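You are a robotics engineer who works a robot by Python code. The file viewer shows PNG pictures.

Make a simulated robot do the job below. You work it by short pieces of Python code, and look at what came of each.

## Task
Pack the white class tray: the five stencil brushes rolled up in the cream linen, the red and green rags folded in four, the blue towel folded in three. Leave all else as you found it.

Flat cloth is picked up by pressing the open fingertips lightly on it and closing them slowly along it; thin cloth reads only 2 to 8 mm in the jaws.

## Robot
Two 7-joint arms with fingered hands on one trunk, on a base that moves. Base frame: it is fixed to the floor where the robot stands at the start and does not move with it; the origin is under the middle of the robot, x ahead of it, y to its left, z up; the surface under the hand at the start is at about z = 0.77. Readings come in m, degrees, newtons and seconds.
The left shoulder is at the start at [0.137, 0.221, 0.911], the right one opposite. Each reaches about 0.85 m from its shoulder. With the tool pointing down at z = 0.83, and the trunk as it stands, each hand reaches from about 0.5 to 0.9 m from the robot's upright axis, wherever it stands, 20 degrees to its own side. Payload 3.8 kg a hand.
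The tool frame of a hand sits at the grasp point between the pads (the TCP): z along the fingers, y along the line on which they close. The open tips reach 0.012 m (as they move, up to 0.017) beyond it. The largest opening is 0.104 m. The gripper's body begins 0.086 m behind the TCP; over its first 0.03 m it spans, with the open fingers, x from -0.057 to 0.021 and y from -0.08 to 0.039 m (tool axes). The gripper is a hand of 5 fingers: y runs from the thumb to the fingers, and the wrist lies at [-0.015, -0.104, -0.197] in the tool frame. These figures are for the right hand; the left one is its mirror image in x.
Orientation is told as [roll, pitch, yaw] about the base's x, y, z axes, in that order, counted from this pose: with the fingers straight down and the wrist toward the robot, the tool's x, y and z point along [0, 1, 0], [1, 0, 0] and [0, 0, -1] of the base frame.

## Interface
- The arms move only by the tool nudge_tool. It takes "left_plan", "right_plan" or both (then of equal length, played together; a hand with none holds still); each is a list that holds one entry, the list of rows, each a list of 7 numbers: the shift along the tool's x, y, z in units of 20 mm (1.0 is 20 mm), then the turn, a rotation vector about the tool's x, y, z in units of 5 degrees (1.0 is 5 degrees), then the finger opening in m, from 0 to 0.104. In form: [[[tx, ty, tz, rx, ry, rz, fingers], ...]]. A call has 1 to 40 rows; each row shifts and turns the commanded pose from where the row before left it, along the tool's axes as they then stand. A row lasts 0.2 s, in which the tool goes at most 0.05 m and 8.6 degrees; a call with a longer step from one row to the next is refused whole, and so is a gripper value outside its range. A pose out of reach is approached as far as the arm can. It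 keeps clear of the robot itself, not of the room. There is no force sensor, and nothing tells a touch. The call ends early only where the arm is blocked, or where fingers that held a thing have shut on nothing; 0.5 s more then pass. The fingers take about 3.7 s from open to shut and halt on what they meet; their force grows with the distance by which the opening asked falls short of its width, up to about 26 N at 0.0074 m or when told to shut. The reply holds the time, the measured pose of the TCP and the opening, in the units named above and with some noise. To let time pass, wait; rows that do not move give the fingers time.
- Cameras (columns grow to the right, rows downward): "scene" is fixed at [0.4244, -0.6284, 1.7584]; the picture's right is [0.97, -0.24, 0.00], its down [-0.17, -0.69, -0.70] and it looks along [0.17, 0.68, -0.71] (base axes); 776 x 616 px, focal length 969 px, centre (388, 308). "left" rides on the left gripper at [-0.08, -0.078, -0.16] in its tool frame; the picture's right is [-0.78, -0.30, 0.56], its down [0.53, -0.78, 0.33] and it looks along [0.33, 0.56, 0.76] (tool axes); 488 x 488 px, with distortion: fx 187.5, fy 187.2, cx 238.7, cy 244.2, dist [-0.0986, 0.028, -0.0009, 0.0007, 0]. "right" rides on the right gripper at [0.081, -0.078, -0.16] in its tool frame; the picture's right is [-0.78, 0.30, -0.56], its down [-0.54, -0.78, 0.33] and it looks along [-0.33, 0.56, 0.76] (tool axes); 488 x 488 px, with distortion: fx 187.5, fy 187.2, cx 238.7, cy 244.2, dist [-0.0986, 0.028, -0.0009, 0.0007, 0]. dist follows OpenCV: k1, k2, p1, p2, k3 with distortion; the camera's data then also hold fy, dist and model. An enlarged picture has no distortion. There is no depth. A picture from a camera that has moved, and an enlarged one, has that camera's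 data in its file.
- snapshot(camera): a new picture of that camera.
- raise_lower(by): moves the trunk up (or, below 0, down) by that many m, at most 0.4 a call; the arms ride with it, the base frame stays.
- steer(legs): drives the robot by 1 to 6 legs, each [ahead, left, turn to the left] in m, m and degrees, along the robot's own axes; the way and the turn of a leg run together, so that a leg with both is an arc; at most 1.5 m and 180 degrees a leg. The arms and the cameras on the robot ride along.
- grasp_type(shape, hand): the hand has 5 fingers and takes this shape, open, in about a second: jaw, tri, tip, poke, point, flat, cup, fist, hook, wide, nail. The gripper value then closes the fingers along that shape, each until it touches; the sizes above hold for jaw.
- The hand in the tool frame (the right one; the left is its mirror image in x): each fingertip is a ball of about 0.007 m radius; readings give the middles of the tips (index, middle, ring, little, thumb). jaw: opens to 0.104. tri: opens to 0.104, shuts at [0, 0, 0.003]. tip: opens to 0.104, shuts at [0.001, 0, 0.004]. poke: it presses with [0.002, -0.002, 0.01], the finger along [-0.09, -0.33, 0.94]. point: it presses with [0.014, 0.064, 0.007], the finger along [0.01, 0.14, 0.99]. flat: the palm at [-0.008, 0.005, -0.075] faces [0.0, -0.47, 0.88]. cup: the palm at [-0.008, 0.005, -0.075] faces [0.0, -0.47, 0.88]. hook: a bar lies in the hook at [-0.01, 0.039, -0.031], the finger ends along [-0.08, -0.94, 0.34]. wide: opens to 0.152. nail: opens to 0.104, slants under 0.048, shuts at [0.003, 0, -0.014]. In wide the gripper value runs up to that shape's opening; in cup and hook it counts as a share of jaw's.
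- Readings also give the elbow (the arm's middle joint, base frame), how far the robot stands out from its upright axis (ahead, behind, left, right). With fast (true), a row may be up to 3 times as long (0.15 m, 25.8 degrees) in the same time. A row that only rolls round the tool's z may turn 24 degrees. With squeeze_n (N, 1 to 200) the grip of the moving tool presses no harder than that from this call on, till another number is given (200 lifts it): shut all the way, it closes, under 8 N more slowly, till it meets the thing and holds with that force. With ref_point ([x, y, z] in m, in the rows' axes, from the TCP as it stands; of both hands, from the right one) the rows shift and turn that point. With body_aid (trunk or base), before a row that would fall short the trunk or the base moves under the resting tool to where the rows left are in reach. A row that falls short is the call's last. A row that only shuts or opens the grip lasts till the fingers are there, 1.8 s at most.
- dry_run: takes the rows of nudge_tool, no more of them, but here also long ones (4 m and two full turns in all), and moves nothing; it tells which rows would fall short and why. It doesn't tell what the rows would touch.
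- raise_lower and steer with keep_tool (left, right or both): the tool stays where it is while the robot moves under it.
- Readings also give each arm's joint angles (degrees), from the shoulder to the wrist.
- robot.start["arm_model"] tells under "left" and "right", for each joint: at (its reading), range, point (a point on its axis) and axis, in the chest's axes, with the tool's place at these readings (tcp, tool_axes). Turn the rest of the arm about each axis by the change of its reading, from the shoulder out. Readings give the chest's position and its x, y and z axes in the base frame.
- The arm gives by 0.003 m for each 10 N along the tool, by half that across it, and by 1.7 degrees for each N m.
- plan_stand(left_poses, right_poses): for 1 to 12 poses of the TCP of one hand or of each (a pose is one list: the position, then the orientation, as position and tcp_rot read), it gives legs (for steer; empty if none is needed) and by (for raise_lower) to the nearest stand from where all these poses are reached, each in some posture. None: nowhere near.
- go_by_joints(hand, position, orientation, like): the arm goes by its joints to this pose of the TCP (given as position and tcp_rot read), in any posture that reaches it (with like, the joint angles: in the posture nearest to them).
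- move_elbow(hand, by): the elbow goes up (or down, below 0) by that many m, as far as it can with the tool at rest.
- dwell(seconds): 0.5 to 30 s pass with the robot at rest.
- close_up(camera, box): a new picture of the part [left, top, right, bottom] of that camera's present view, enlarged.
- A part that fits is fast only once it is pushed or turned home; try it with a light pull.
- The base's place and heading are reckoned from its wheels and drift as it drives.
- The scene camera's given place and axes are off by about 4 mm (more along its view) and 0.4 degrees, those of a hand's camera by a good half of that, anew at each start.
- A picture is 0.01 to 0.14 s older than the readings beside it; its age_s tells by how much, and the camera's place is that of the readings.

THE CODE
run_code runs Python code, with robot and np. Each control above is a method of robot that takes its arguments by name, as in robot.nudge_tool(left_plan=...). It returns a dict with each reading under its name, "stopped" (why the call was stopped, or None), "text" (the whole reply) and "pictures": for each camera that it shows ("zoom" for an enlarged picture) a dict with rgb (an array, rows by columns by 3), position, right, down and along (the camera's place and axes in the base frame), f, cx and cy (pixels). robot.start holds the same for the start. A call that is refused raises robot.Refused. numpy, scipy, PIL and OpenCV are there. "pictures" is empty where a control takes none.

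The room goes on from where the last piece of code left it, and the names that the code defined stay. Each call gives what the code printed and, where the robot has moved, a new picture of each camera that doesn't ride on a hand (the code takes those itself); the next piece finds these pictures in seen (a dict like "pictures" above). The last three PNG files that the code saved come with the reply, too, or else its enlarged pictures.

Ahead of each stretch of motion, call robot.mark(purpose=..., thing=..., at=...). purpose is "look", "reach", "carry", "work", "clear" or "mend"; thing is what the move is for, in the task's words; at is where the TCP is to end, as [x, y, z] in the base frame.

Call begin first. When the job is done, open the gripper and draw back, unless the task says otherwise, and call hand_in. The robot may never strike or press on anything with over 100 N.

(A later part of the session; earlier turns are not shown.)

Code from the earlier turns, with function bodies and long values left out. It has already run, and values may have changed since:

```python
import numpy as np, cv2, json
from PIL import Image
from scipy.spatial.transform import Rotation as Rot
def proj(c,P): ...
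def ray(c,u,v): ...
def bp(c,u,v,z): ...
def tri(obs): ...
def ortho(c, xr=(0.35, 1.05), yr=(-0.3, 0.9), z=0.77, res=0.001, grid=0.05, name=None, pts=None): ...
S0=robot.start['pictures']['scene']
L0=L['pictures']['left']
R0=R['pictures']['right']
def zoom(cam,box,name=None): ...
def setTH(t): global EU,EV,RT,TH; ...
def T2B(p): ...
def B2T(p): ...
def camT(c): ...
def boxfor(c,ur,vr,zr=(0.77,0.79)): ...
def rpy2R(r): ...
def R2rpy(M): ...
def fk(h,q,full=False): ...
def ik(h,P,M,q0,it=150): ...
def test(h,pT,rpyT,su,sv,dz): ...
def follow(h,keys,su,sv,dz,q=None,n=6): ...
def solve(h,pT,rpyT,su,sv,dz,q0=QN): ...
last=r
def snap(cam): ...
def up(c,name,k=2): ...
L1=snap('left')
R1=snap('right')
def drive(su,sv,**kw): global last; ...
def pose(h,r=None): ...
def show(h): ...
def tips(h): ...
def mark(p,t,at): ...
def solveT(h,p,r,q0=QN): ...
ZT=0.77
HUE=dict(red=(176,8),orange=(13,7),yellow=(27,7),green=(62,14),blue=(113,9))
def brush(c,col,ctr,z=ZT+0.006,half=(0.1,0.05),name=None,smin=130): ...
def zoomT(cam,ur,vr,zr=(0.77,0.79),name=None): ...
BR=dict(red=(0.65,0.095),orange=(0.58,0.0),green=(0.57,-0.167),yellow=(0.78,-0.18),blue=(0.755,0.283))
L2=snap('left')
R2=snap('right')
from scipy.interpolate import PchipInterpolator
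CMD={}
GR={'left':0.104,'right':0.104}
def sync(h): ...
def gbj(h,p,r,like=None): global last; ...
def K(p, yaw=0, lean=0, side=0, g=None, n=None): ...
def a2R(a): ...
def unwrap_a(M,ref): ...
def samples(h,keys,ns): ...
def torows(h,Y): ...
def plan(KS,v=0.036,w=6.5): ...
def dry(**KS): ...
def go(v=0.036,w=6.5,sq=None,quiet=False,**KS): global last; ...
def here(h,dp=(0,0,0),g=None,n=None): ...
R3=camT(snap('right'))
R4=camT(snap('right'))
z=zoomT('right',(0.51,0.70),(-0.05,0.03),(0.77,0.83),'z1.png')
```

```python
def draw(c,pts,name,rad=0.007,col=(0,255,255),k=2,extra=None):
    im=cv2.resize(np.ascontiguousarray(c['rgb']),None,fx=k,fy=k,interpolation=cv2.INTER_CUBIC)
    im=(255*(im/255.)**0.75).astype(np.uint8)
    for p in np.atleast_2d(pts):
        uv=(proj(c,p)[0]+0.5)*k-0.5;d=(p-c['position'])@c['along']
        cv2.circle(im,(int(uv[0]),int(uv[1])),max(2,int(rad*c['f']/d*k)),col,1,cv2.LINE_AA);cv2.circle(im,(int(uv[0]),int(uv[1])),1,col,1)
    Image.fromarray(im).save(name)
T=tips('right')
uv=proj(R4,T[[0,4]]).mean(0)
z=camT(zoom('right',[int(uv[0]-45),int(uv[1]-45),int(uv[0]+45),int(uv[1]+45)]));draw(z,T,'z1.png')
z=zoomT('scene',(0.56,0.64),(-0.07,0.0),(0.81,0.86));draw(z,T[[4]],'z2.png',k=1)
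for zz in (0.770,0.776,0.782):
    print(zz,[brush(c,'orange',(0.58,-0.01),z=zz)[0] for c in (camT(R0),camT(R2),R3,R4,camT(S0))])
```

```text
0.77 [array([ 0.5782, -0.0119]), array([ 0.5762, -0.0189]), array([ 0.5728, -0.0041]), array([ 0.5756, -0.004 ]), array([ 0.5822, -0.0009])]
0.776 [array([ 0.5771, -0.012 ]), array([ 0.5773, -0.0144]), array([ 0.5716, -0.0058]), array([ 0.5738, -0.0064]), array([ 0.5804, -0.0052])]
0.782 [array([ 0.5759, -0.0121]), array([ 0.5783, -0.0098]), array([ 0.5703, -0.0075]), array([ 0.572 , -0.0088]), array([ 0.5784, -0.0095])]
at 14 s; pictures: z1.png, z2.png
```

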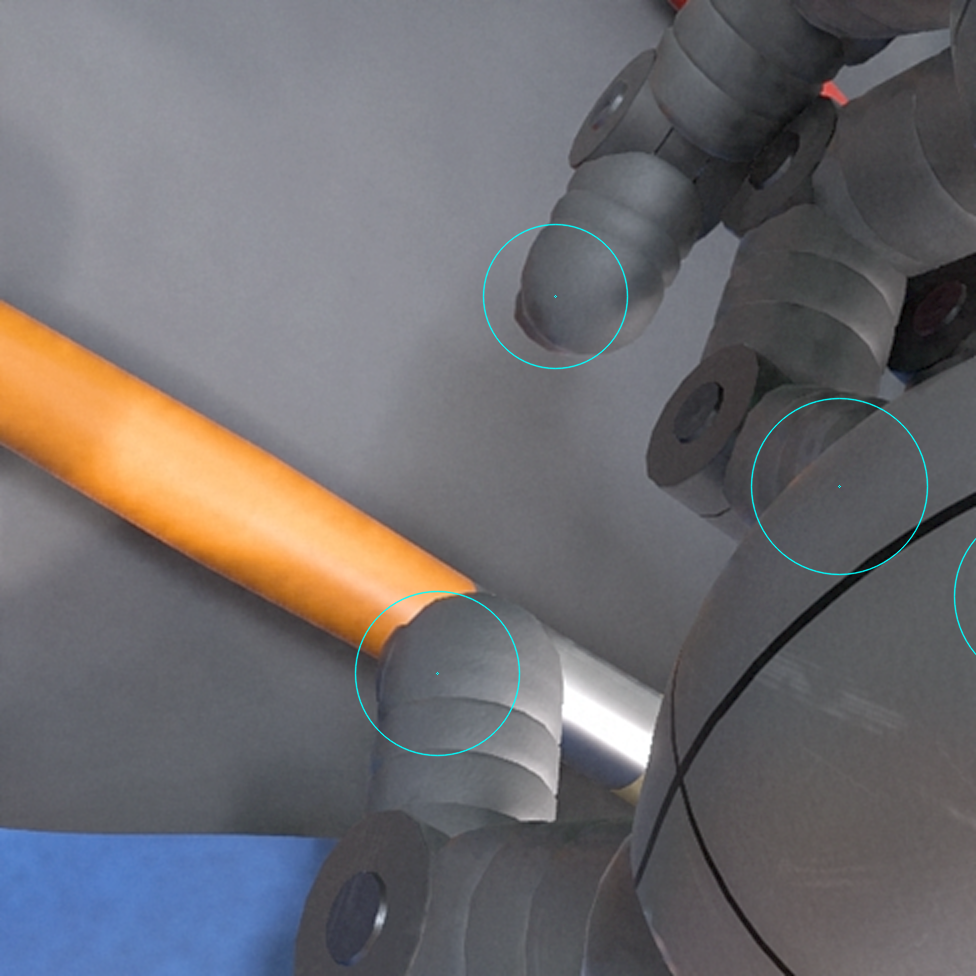

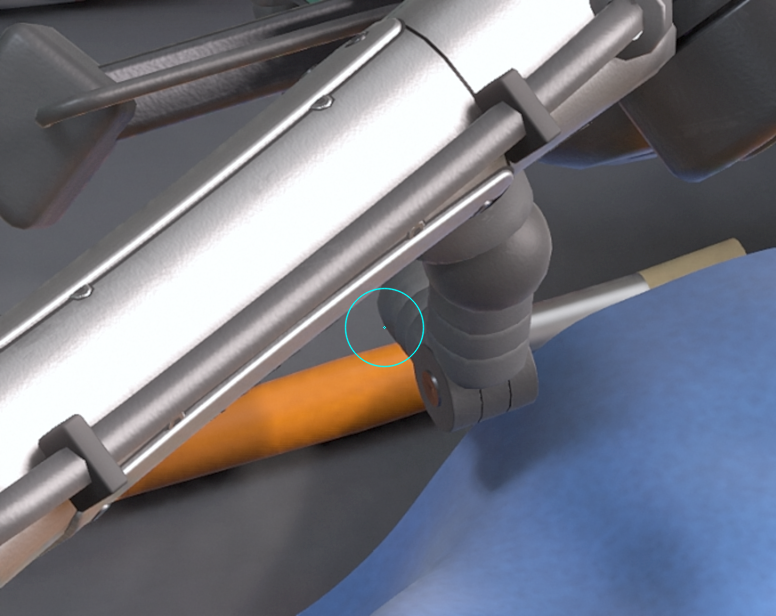

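```python
COR={'right':(-0.003,0.0008),'left':(0,0),'scene':(0,0)}
def fix(c,cam):
    c=camT(c)
    if cam=='right': c['position']=c['position']+COR[cam][0]*RAX(cam)[0]+COR[cam][1]*RAX(cam)[1]
    if cam=='left': c['position']=c['position']+COR[cam][0]*RAX(cam)[0]+COR[cam][1]*RAX(cam)[1]
    if cam=='scene': c['position']=c['position']+SOFF
    return c
SOFF=np.array([-0.003,-0.004,0.0])
def RAX(cam):
    M=pose(cam)[1]
    return (M@np.array([-0.78,0.30,-0.56]),M@np.array([-0.54,-0.78,0.33])) if cam=='right' else (M@np.array([-0.78,-0.30,0.56]),M@np.array([0.53,-0.78,0.33]))
def look(cam): return fix(snap(cam),cam)
def zoomT(cam,ur,vr,zr=(0.77,0.79),name=None):
    c=look(cam);return fix(zoom(cam,boxfor(c,ur,vr,zr),name),cam)
def zoomP(cam,p,rad,name=None):
    c=look(cam);uv=proj(c,p)[0];r=rad*c['f']/((np.array(p)-c['position'])@c['along']);H,W=c['rgb'].shape[:2]
    return fix(zoom(cam,[int(max(0,uv[0]-r*W/H)),int(max(0,uv[1]-r)),int(min(W,uv[0]+r*W/H)),int(min(H,uv[1]+r))],name),cam)
ZT=0.771
z=zoomT('right',(0.51,0.70),(-0.05,0.03),(0.77,0.83));c,ang,ln,wd=brush(z,'orange',(0.58,-0.01),z=ZT+0.007);print(c,ang)
d=np.array([np.cos(np.radians(ang)),np.sin(np.radians(ang))]);gp=c+0.025*d;print(gp)
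yaw=90+ang;M=a2R([0,0,yaw]);off=M@np.array([0.0025,-0.0015,-0.0145])
P=np.r_[gp,ZT+0.005]-off;print(P)
go(right=[K([P[0],P[1]+0.002,0.785],yaw,n=3),K(P,yaw,n=5)])
print(last['right_fingertips']);print(tips('right')[[0,4]].round(4))
z=zoomP('right',np.r_[gp,0.78],0.05);draw(z,tips('right')[[0,4]],'z1.png')
```

```text
[ 0.5706 -0.0093] -6.1
[ 0.59545845 -0.0119566 ]
[ 0.59810369 -0.01073076  0.7615    ]
right [ 0.5978 -0.0107  0.7617] [-0.1 -0.2 83.6] gap 0.0255 q [39.3, 78.2, -44.2, 104.5, 112.0, -62.4, -73.4] elbow [ 0.3  -0.22  1.04] t 16.4
   err mm [-0.3  0.   0.2] rows 8
[[0.0013, 0.02, -0.014], [-0.0086, -0.0037, -0.0472], [-0.0249, -0.007, -0.0551], [-0.0364, -0.0083, -0.0618], [0.0023, -0.021, -0.0149]]
[[ 0.5987  0.0093  0.7758]
 [ 0.5931 -0.0314  0.7765]]
at 16 s; pictures: scene, z1.png
```

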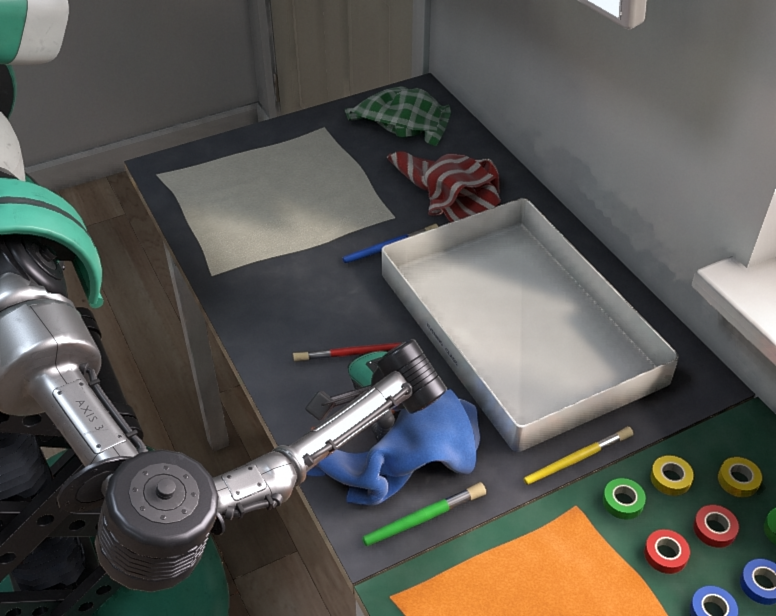

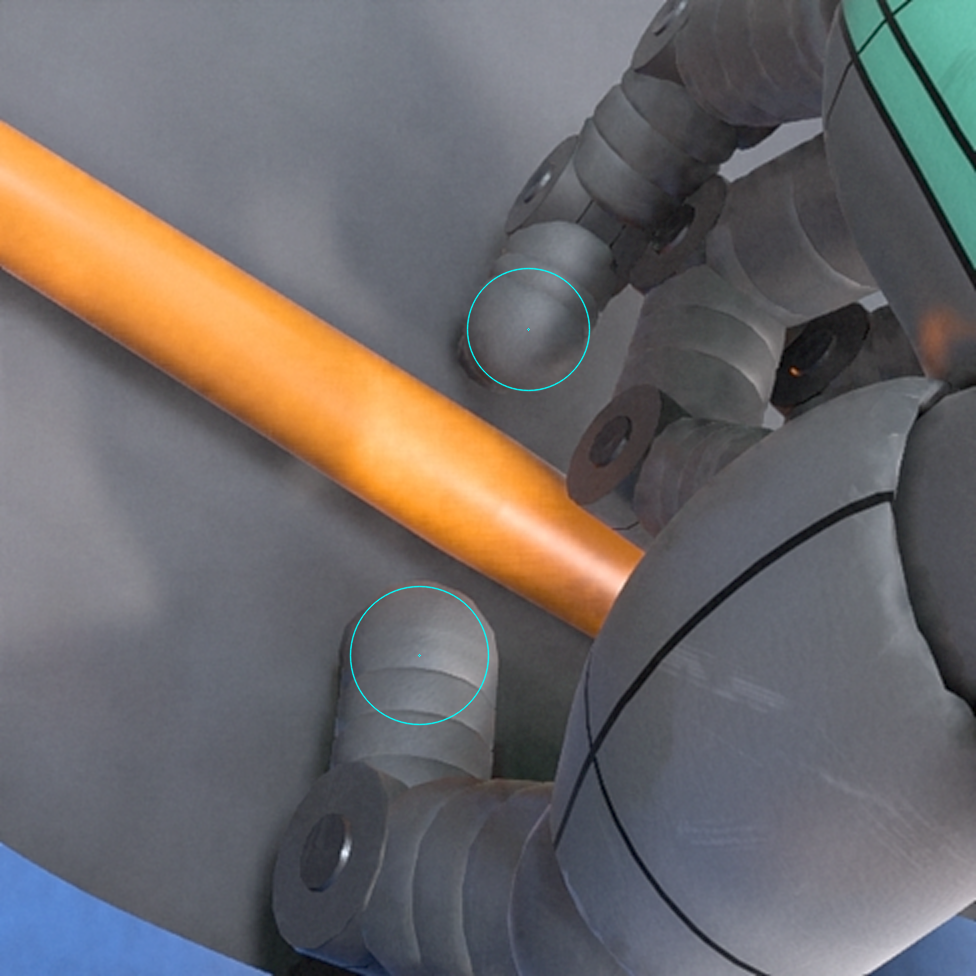

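```python
go(right=[here('right',(0,0,-0.003),n=1)])
print(last['right_fingertips']);print(tips('right')[[0,4]].round(4))
def grip(g,hands=('right',),sq=None,n=1):
    global last
    kw={h+'_plan':[[[0,0,0,0,0,0,float(g)]]*n] for h in hands}
    if sq is not None: kw['squeeze_n']=sq
    last=robot.nudge_tool(**kw)
    for h in hands:
        GR[h]=g;print(h,'gap',last[h+'_finger_gap'],'err',((pose(h)[0]-CMD[h][0])*1000).round(1),'tips',np.array(last[h+'_fingertips'])[[0,4]].tolist(),last['stopped'],last['time_s'])
grip(0,sq=5)
z=zoomP('right',np.r_[gp,0.78],0.05);draw(z,tips('right')[[0,4]],'z1.png')
```

```text
right [ 0.5979 -0.0105  0.7614] [-0.3 -0.3 83.6] gap 0.0255 q [39.2, 78.2, -44.2, 104.4, 112.1, -62.2, -73.7] elbow [ 0.3  -0.22  1.04] t 16.8
   err mm [-0.2  0.2  2.9] rows 1
[[0.0013, 0.02, -0.014], [-0.0086, -0.0037, -0.0472], [-0.0249, -0.007, -0.0551], [-0.0364, -0.0083, -0.0618], [0.0023, -0.021, -0.0149]]
[[ 0.5988  0.0094  0.7755]
 [ 0.5932 -0.0312  0.7762]]
right gap 0.0126 err [0.1 0.4 2.6] tips [[0.004, 0.0122, -0.0149], [0.0037, -0.0127, -0.0156]] None 18.3
at 18 s; pictures: scene, z1.png
```

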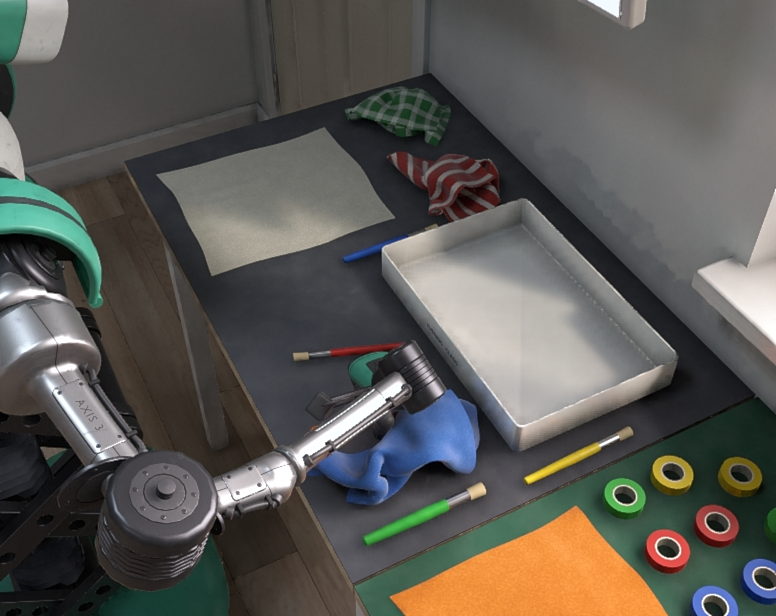

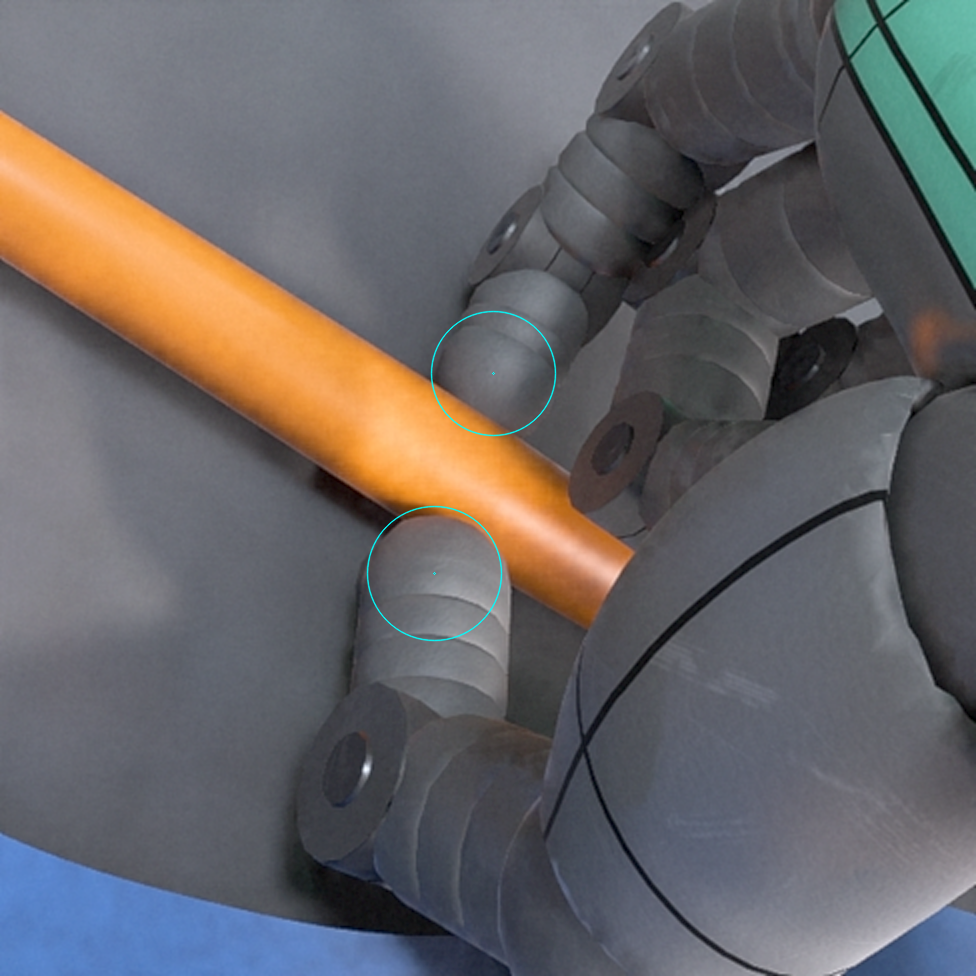

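```python
ZT=0.769
def nailP(p,yaw,lean=0,off=(0.0035,0,-0.0148)): return np.array(p)-a2R([0,lean,yaw])@np.array(off)
tgt=nailP([0.722,0.465,0.80],0)
mark('carry','orange stencil brush',nailP([0.722,0.465,0.78],0))
P=CMD['right'][0]
go(right=[K(P+[0,0,0.024],83.9,n=3),K([0.61,0.05,0.85],70),K([0.67,0.36,0.85],12),K(tgt,0,n=4)])
R5=look('right');up(R5,'r.png')
ortho(R5,(0.48,0.9),(0.28,0.66),z=0.771,res=0.0005,grid=0.02,name='o1.png');
print(last['right_fingertips'])
```

```text
right [0.7224 0.4616 0.7856] [-0.1  0.1 -0.3] gap 0.0102 q [74.7, -9.2, -77.5, 67.5, 23.8, -83.3, 73.7] elbow [0.5  0.14 0.98] t 22.6
   err mm [0.4 0.1 0.4] rows 19
[[0.0028, 0.0112, -0.0136], [-0.0086, -0.0028, -0.057], [-0.0244, -0.0061, -0.064], [-0.0365, -0.0053, -0.069], [0.003, -0.0143, -0.0148]]
at 23 s; pictures: scene, r.png, o1.png
```

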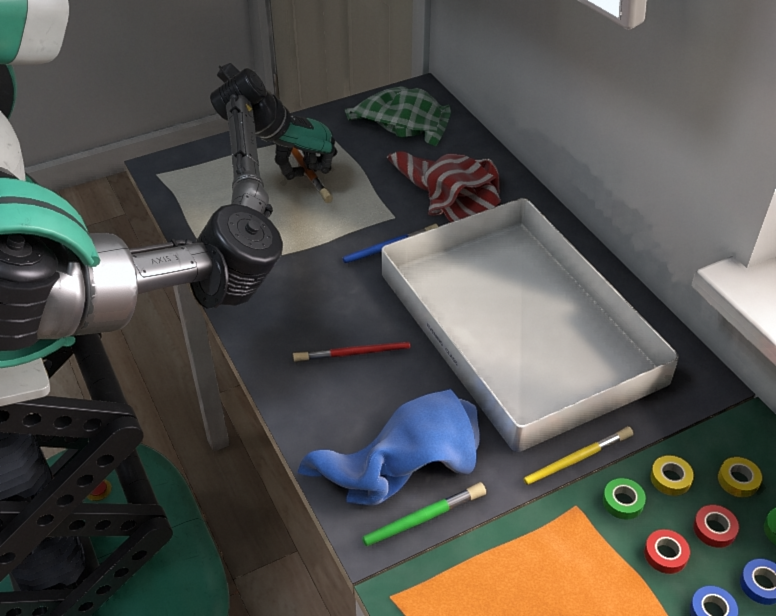

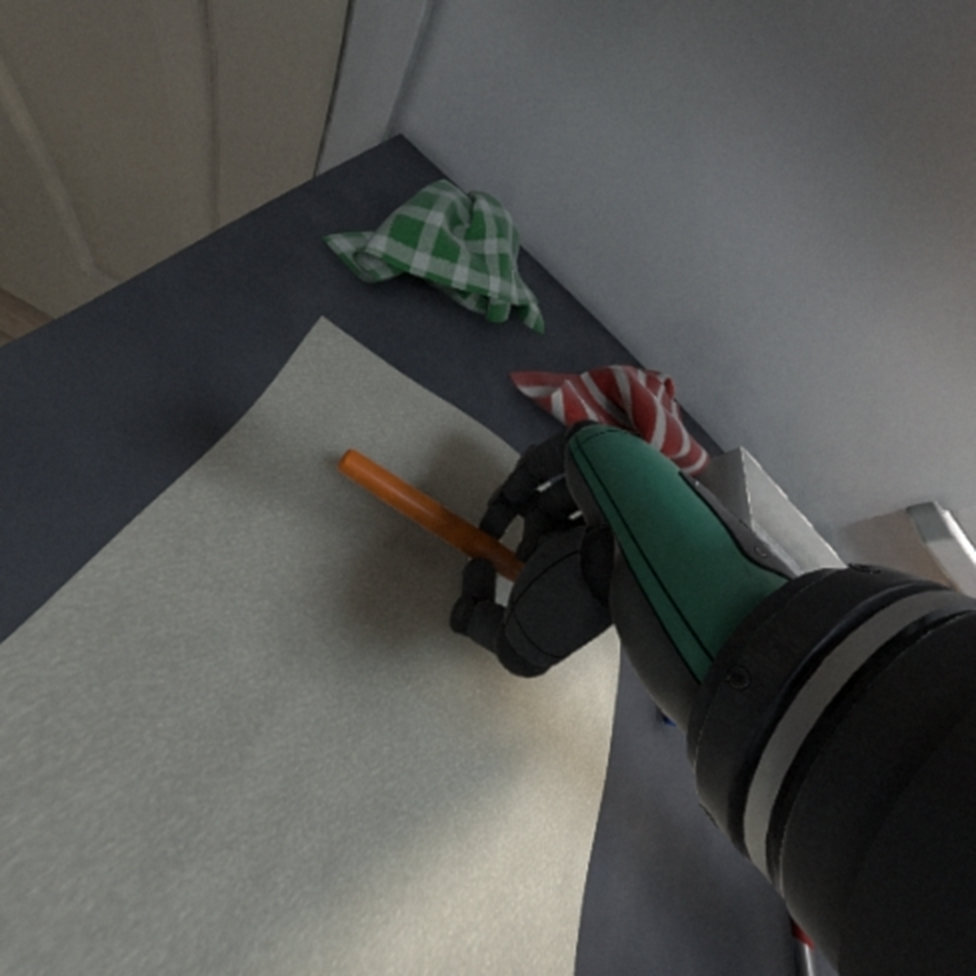

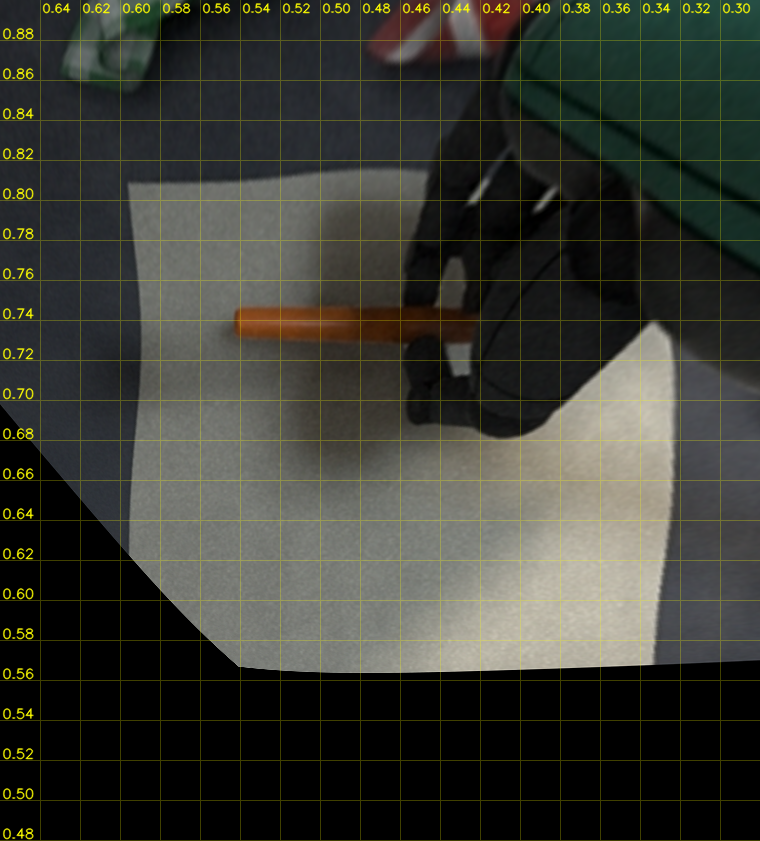

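```python
P=nailP([0.716,0.459,0.7795],0)
go(right=[K(P,0,n=4)])
z=zoomP('scene',[0.72,0.45,0.78],0.07,'z2.png')
grip(0.022)
mark('clear','orange stencil brush',P+[0,0,0.04])
go(right=[K(P+[0,0,0.035],0,n=3)])
R5=look('right')
ortho(R5,(0.62,0.84),(0.31,0.61),z=0.778,res=0.0003,grid=0.02,name='o1.png');
z=zoomP('scene',[0.72,0.45,0.78],0.07,'z3.png')
```

```text
right [0.7162 0.4555 0.7646] [ 0.   0.  -0.3] gap 0.0102 q [77.9, -6.9, -85.4, 69.2, 29.1, -80.2, 79.6] elbow [0.5  0.13 0.98] t 23.7
   err mm [ 0.2  0.  -0.1] rows 4
right gap 0.0214 err [ 0.5  0.1 -0.4] tips [[0.0026, 0.0172, -0.0132], [0.0016, -0.0186, -0.0153]] None 25.2
right [0.7161 0.4547 0.7993] [ 0.   0.  -0.3] gap 0.0214 q [83.1, -6.1, -86.2, 71.9, 34.5, -82.5, 80.4] elbow [0.51 0.13 1.01] t 26.2
   err mm [ 0.1 -0.8 -0.4] rows 3
at 26 s; pictures: scene, z2.png, o1.png, z3.png
```

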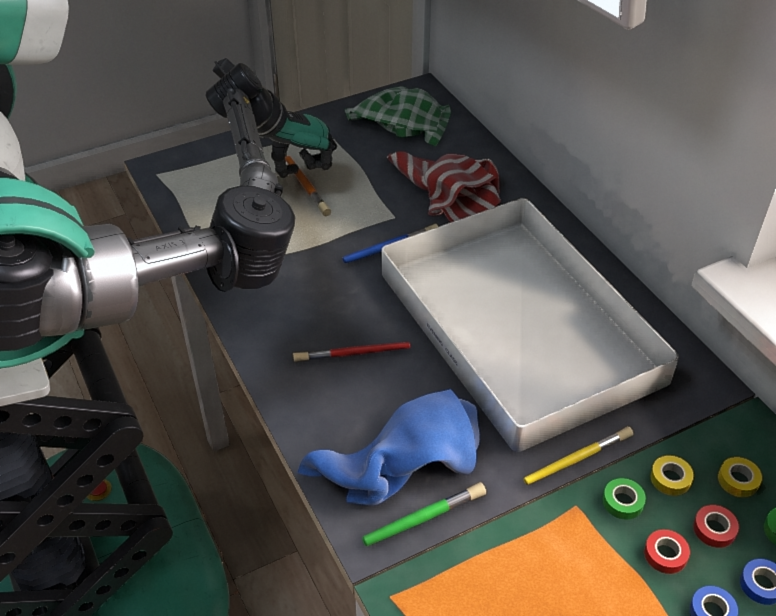

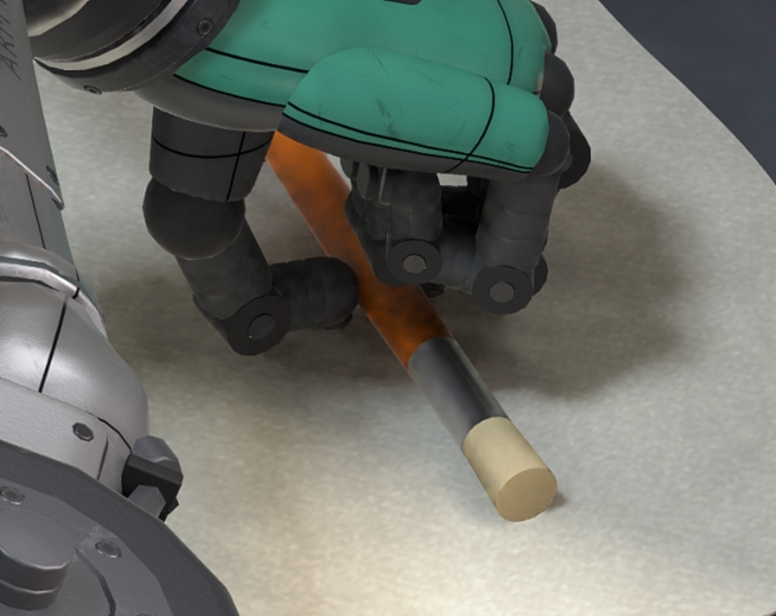

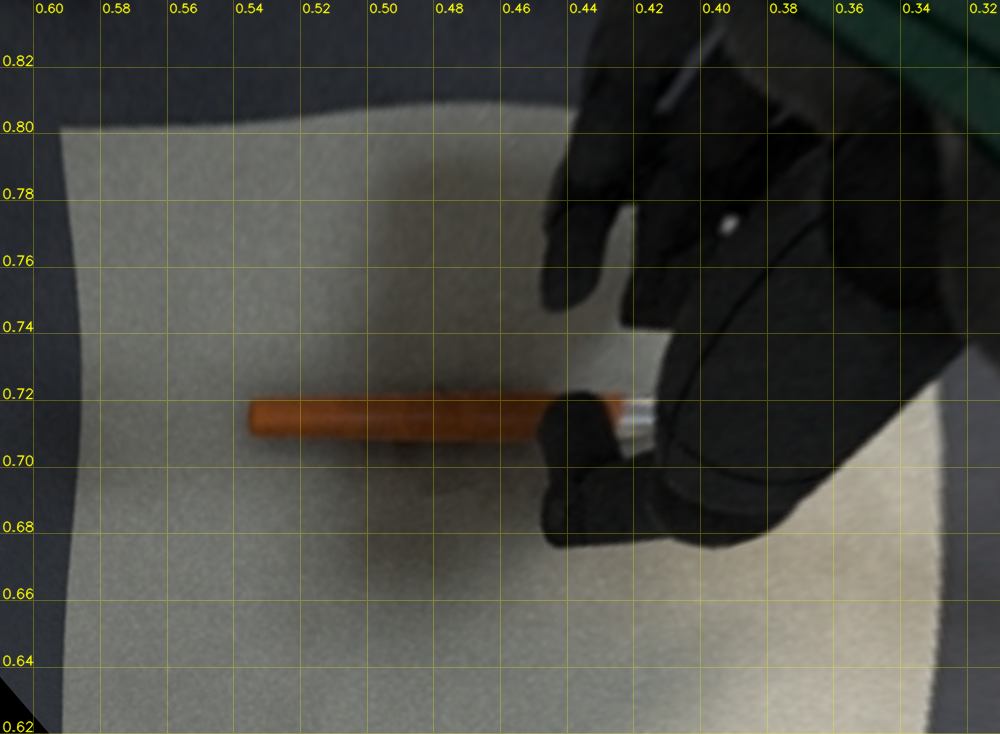

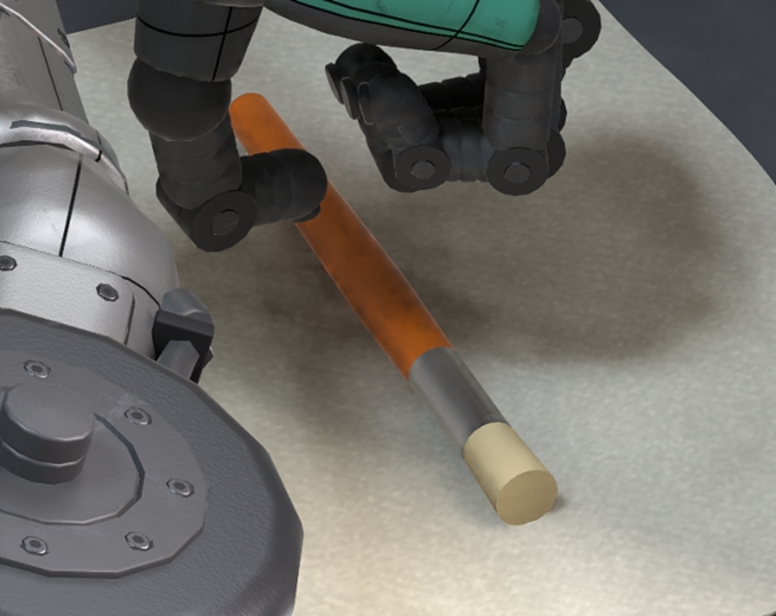

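```python
def shape(h,s):
    global last
    last=robot.grasp_type(shape=s,hand=h);GR[h]=0.104;print(h,s,last['stopped'],last[h+'_fingertips'])
keys=[K([0.68,0.33,0.88],-12),K([0.62,-0.08,0.89],-75,g=0.04),K([0.595,-0.177,0.83],-90,g=0.026,n=5)]
dry(right=keys)
mark('reach','green stencil brush',[0.595,-0.177,0.78])
shape('right','tip')
keys[0]['g']=0.08
go(right=keys)
print(last['right_fingertips'])
R5=look('right');draw(R5,tips('right'),'r.png')
z=zoomT('right',(0.50,0.69),(-0.21,-0.14),(0.77,0.79));print(brush(z,'green',(0.57,-0.177),z=ZT+0.0075,half=(0.08,0.025),name='o1.png'))
zoomT('scene',(0.52,0.70),(-0.22,-0.12),(0.77,0.92),'z2.png');
```

```text
22 rows: every row is in reach
right fingertips at the last pose, as now bent (base frame): [[0.627, -0.052, 0.843], [0.61, -0.033, 0.878], [0.594, -0.034, 0.885], [0.582, -0.036, 0.892], [0.617, -0.016, 0.845]]
right tip None [[0.0011, 0.056, 0.0026], [-0.0088, -0.0038, -0.0485], [-0.0247, -0.0071, -0.055], [-0.0369, -0.008, -0.0623], [0.0008, -0.058, 0.0014]]
right [ 0.5949 -0.1769  0.8297] [ -0.1   0.1 -90. ] gap 0.0252 q [84.3, 85.3, -83.9, 117.5, 52.7, -101.2, 122.1] elbow [ 0.29 -0.22  1.08] t 32.7
   err mm [-0.1  0.1 -0.3] rows 22
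[[-0.0009, 0.0205, 0.0049], [-0.0094, -0.0046, -0.0475], [-0.025, -0.0071, -0.0557], [-0.0352, -0.0082, -0.0625], [-0.0005, -0.0209, 0.003]]
(array([ 0.5982, -0.174 ]), np.float64(1.1), np.float64(0.035), np.float64(0.0137))
at 33 s; pictures: scene, r.png, o1.png, z2.png
```

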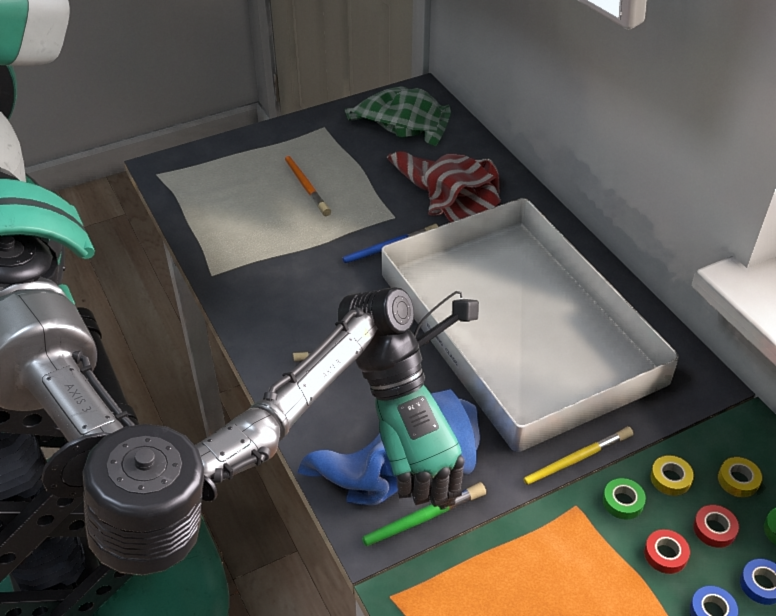

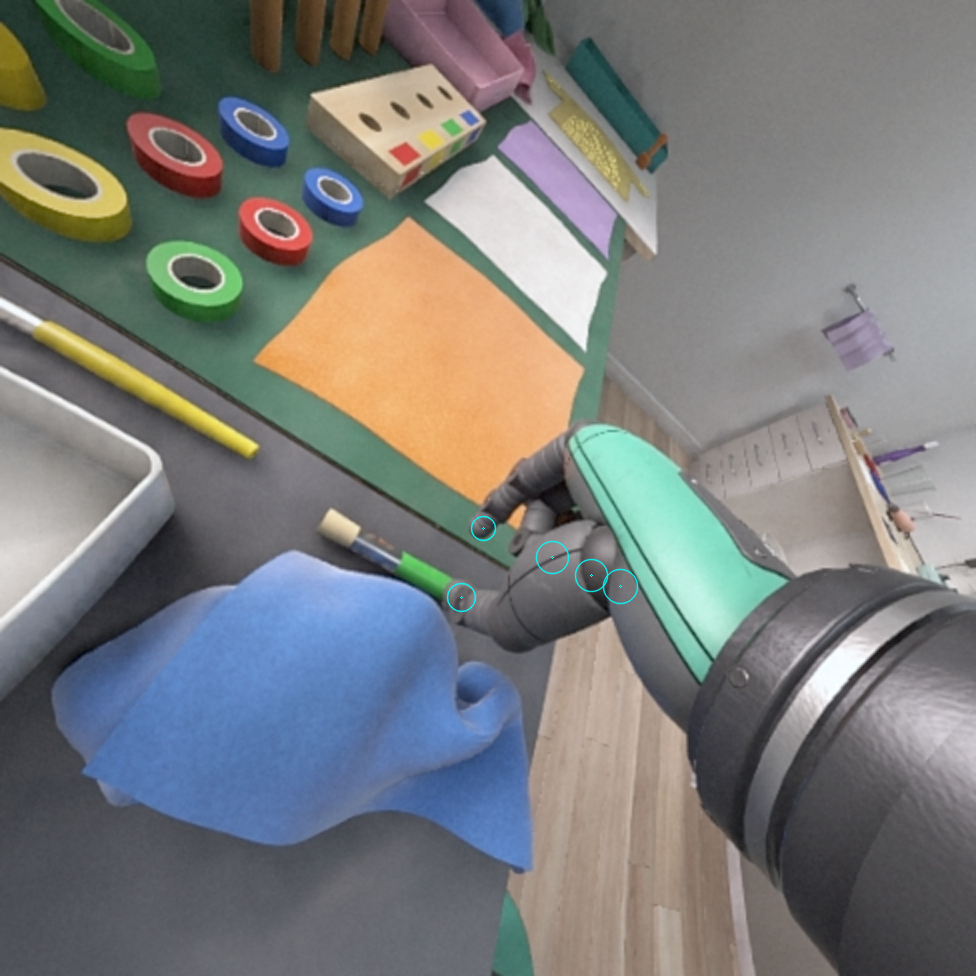

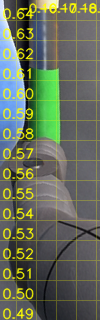

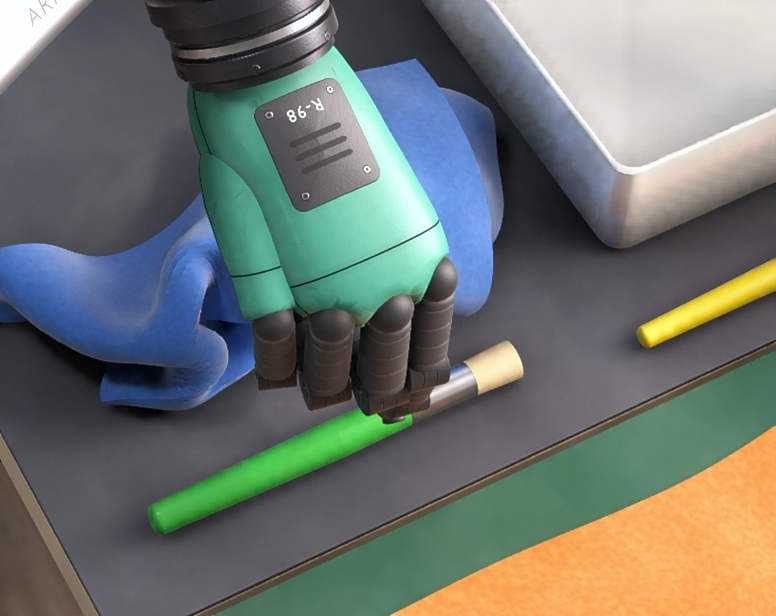

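```python
print('yellow',brush(R5,'yellow',(0.78,-0.185),z=ZT+0.006))
P=np.array([0.5875,-0.1745,0.7805])
go(right=[K(P+[0,0,0.012],-89.7,n=3),K(P,-89.7,n=3)])
z=zoomP('right',P,0.05);draw(z,tips('right')[[0,4]],'z1.png')
print(tips('right')[[0,4]].round(4))
```

```text
yellow (array([ 0.7707, -0.1865]), np.float64(1.2), np.float64(0.107), np.float64(0.012))
right [ 0.5876 -0.1742  0.7802] [ -0.1   0.1 -89.5] gap 0.0252 q [79.0, 84.1, -86.8, 116.6, 48.9, -95.7, 126.5] elbow [ 0.3  -0.22  1.07] t 34.4
   err mm [ 0.1  0.3 -0.3] rows 6
[[ 0.5868 -0.1947  0.7753]
 [ 0.5869 -0.1533  0.7772]]
at 34 s; pictures: scene, z1.png
```

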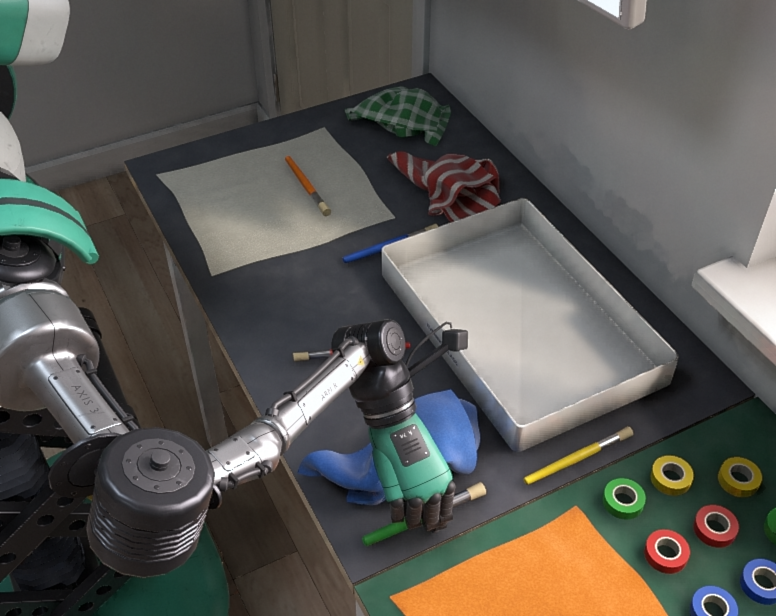

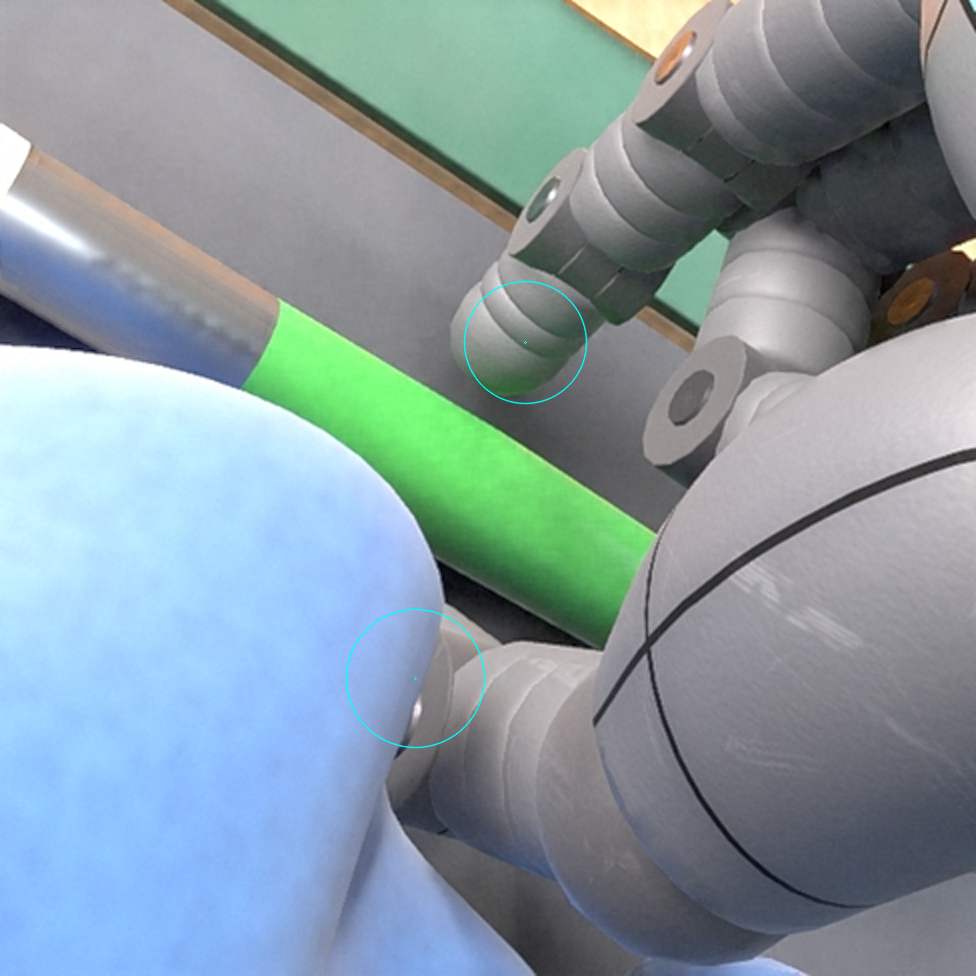

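```python
go(right=[here('right',(0,0,-0.0015),n=1)],quiet=True)
grip(0,sq=6)
assert last['right_finger_gap']>0.008
def tipP(p,yaw,lean=0,off=(0,0,0.004)): return np.array(p)-a2R([0,lean,yaw])@np.array(off)
P=CMD['right'][0];tgt=tipP([0.699,0.459,0.803],0,-30)
mark('carry','green stencil brush',tipP([0.70,0.459,0.786],0,-30))
go(right=[K(P+[0,0,0.024],-89.7,n=3),K([0.60,-0.16,0.88],-84),K([0.64,0.10,0.895],-45,-10),K([0.69,0.41,0.85],-5,-28),K(tgt,0,-30,n=4)])
print(last['right_fingertips'])
z=zoomP('right',[0.70,0.49,0.79],0.08,'z1.png');z=zoomP('scene',[0.71,0.45,0.79],0.08,'z2.png')
```

```text
right gap 0.0085 err [ 0.3 -0.1  0.4] tips [[0.0019, 0.0125, 0.0036], [0.0003, -0.014, 0.0031]] None 36.4
right [0.6979 0.4591 0.8068] [  0.1 -30.1  -0.3] gap 0.0078 q [85.4, -6.3, -104.5, 86.0, 8.2, -90.7, 104.8] elbow [0.51 0.13 1.01] t 42.4
   err mm [0.9 0.1 0.3] rows 27
[[0.0019, 0.0125, 0.0036], [-0.0091, -0.0028, -0.0585], [-0.0247, -0.0043, -0.065], [-0.0373, -0.0057, -0.0711], [0.0003, -0.014, 0.0031]]
at 42 s; pictures: scene, z1.png, z2.png
```

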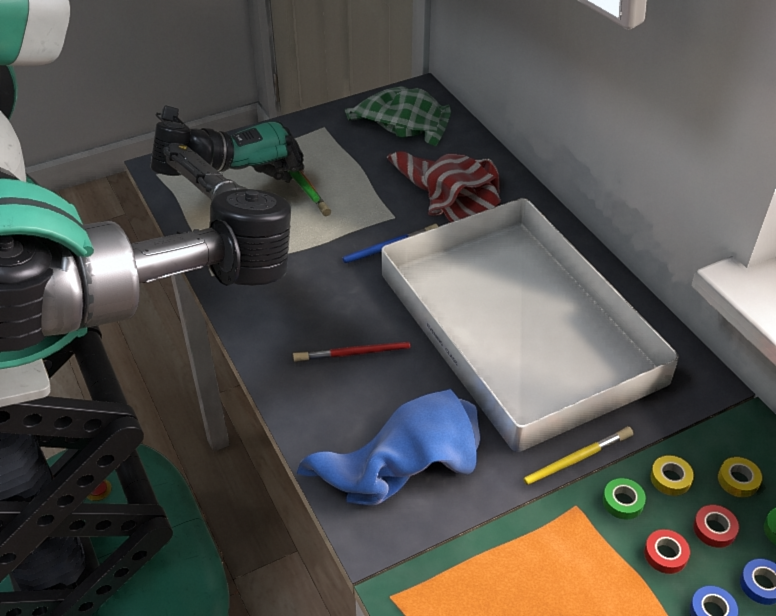

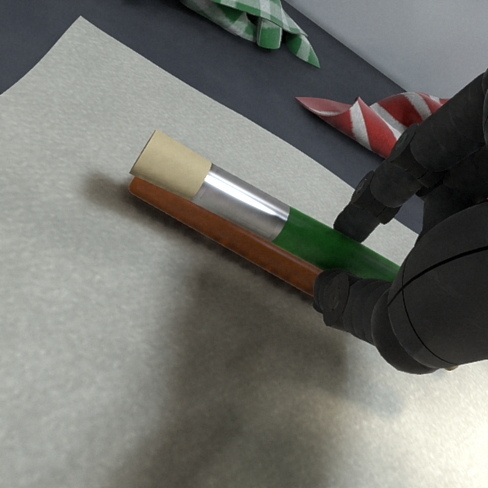

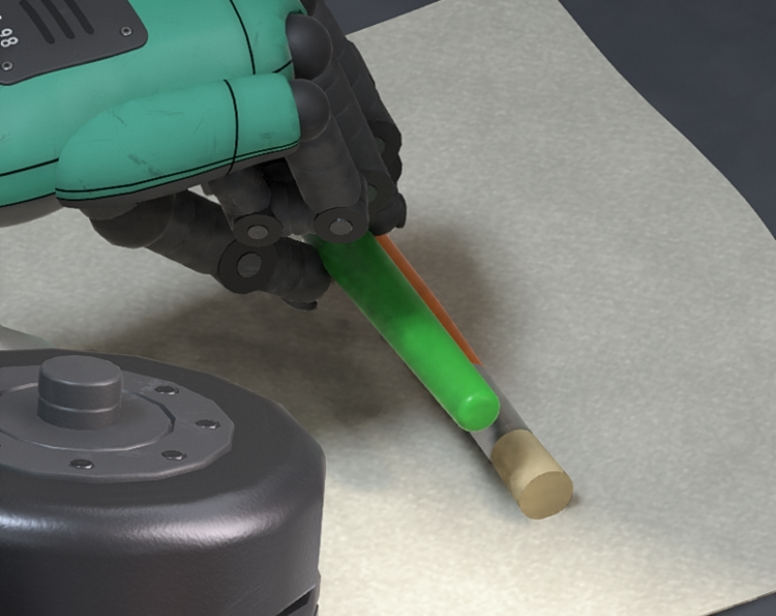

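```python
P=tipP([0.7005,0.459,0.7862],0,-30)
go(right=[K(P,0,-30,n=3)])
z=zoomP('scene',[0.71,0.45,0.79],0.06,'z1.png')
grip(0.022)
mark('clear','green stencil brush',P+[-0.01,0,0.04])
go(right=[K(P+[-0.012,0,0.04],3,-26,n=3)])
z=zoomP('scene',[0.71,0.45,0.79],0.07,'z2.png')
R5=look('right');ortho(R5,(0.62,0.84),(0.31,0.61),z=0.778,res=0.0003,grid=0.02,name='o1.png');
```

```text
right [0.6997 0.4588 0.7902] [  0.1 -30.   -0.3] gap 0.0078 q [79.5, -5.7, -101.9, 83.7, 2.2, -89.3, 102.1] elbow [0.5  0.12 0.98] t 43.5
   err mm [ 1.2 -0.2  0.5] rows 3
right gap 0.0218 err [ 1.4 -0.   0.2] tips [[0.0001, 0.0178, 0.0039], [0.0003, -0.0196, 0.0029]] None 45.2
right [0.6877 0.4585 0.8296] [  0.1 -26.    3. ] gap 0.0218 q [76.9, -1.8, -91.7, 91.7, 2.4, -90.7, 90.6] elbow [0.5  0.1  0.97] t 46.4
   err mm [ 1.2 -0.5 -0.1] rows 3
at 46 s; pictures: scene, z1.png, z2.png, o1.png
```

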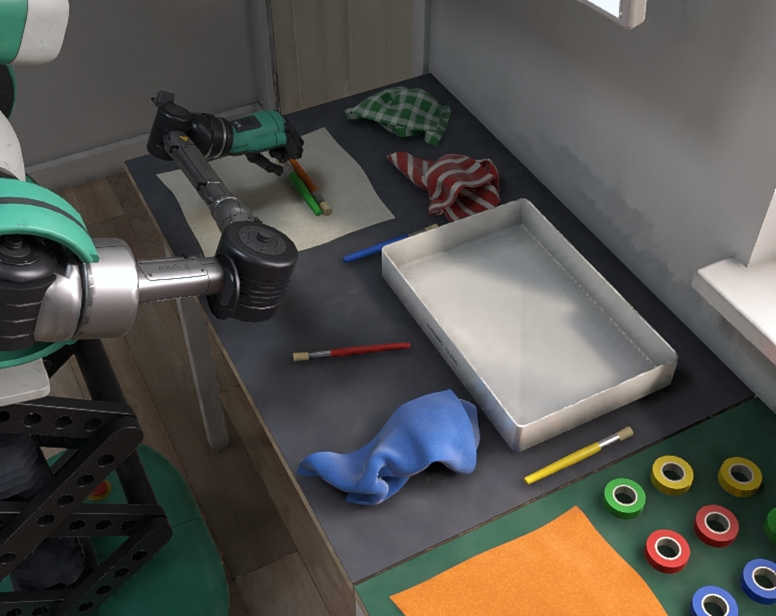

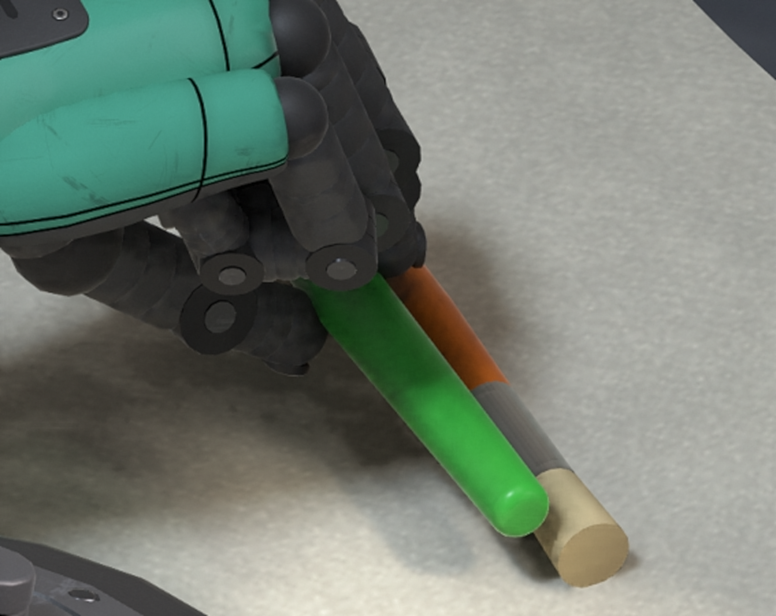

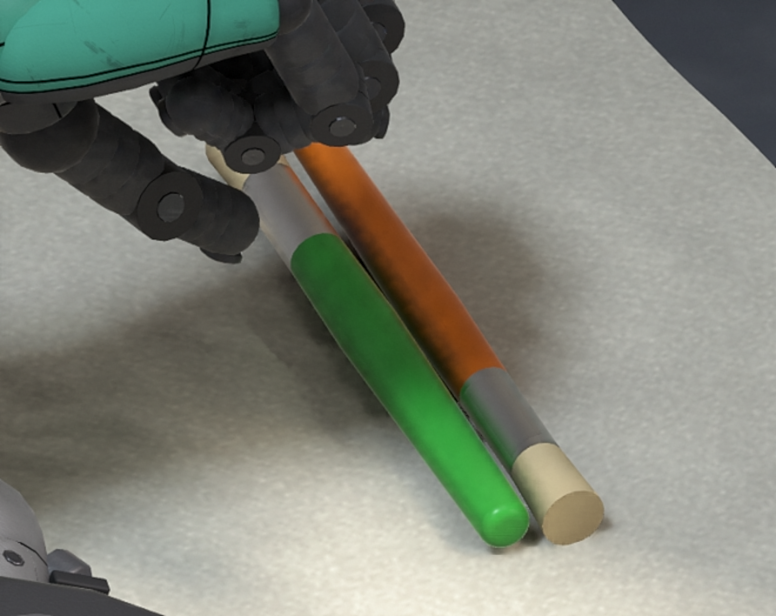

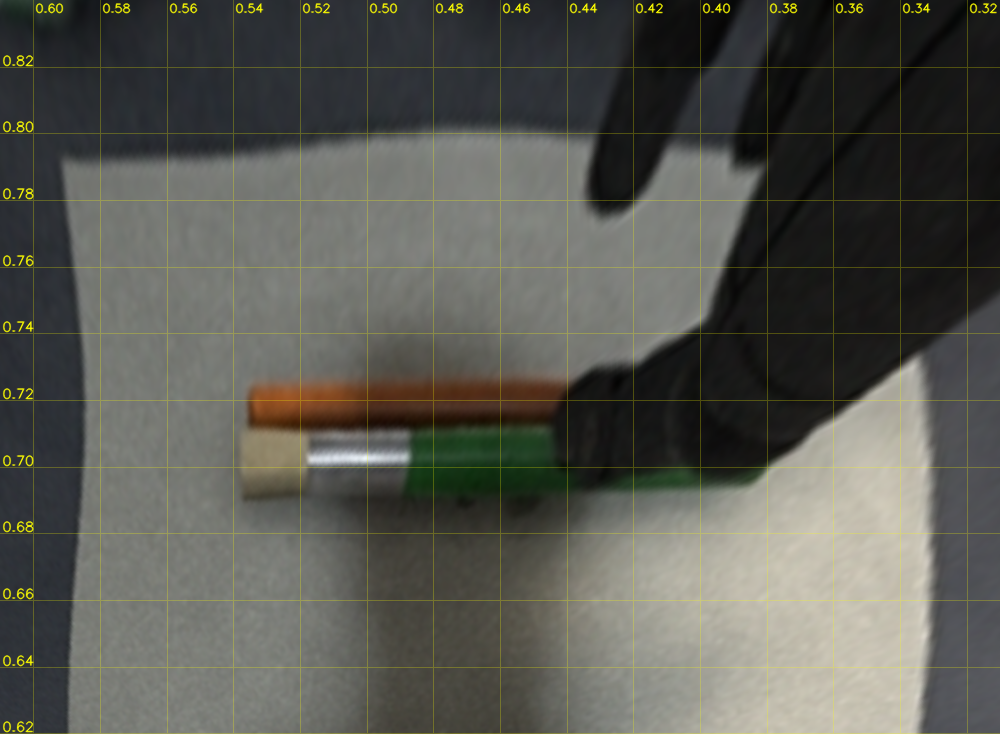

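```python
def toolplane(c,u,v,h,x=0.0):
    P,M=pose(h);d=ray(c,u,v);n=M[:,0];t=((P+x*n-c['position'])@n)/(d@n);return M.T@(c['position']+t*d-P)
for nm,(u,v,x) in dict(tip=(228,225,0),nail=(222,258,0),ip=(170,207,-0.009),mcp=(50,130,0),mcp_out=(15,160,0)).items(): print(nm,toolplane(z,u,v,'right',x).round(4))
for nm,(u,v,x) in dict(pipL=(343,125,-0.048),dipL=(252,157,-0.045),mcpL=(290,10,-0.045)).items(): print(nm,toolplane(z,u,v,'right',x).round(4))
print(last['right_fingertips'])
S=look('scene');ortho(S,(0.70,1.02),(-0.2,0.3),z=0.829,res=0.0005,grid=0.02,name='o1.png')
```

```text
tip [-0.     -0.0141  0.0023]
nail [-0.     -0.0197  0.0089]
ip [-0.009  -0.0217 -0.0208]
mcp [-0.     -0.0315 -0.0517]
mcp_out [-0.     -0.0415 -0.0514]
pipL [-0.048   0.018  -0.0432]
dipL [-0.045  -0.0016 -0.0497]
mcpL [-0.045   0.0239 -0.075 ]
[[0.0001, 0.0178, 0.0039], [-0.0077, -0.0043, -0.0471], [-0.0256, -0.0074, -0.0557], [-0.0368, -0.0093, -0.062], [0.0003, -0.0196, 0.0029]]
at 46 s; pictures: o1.png
```

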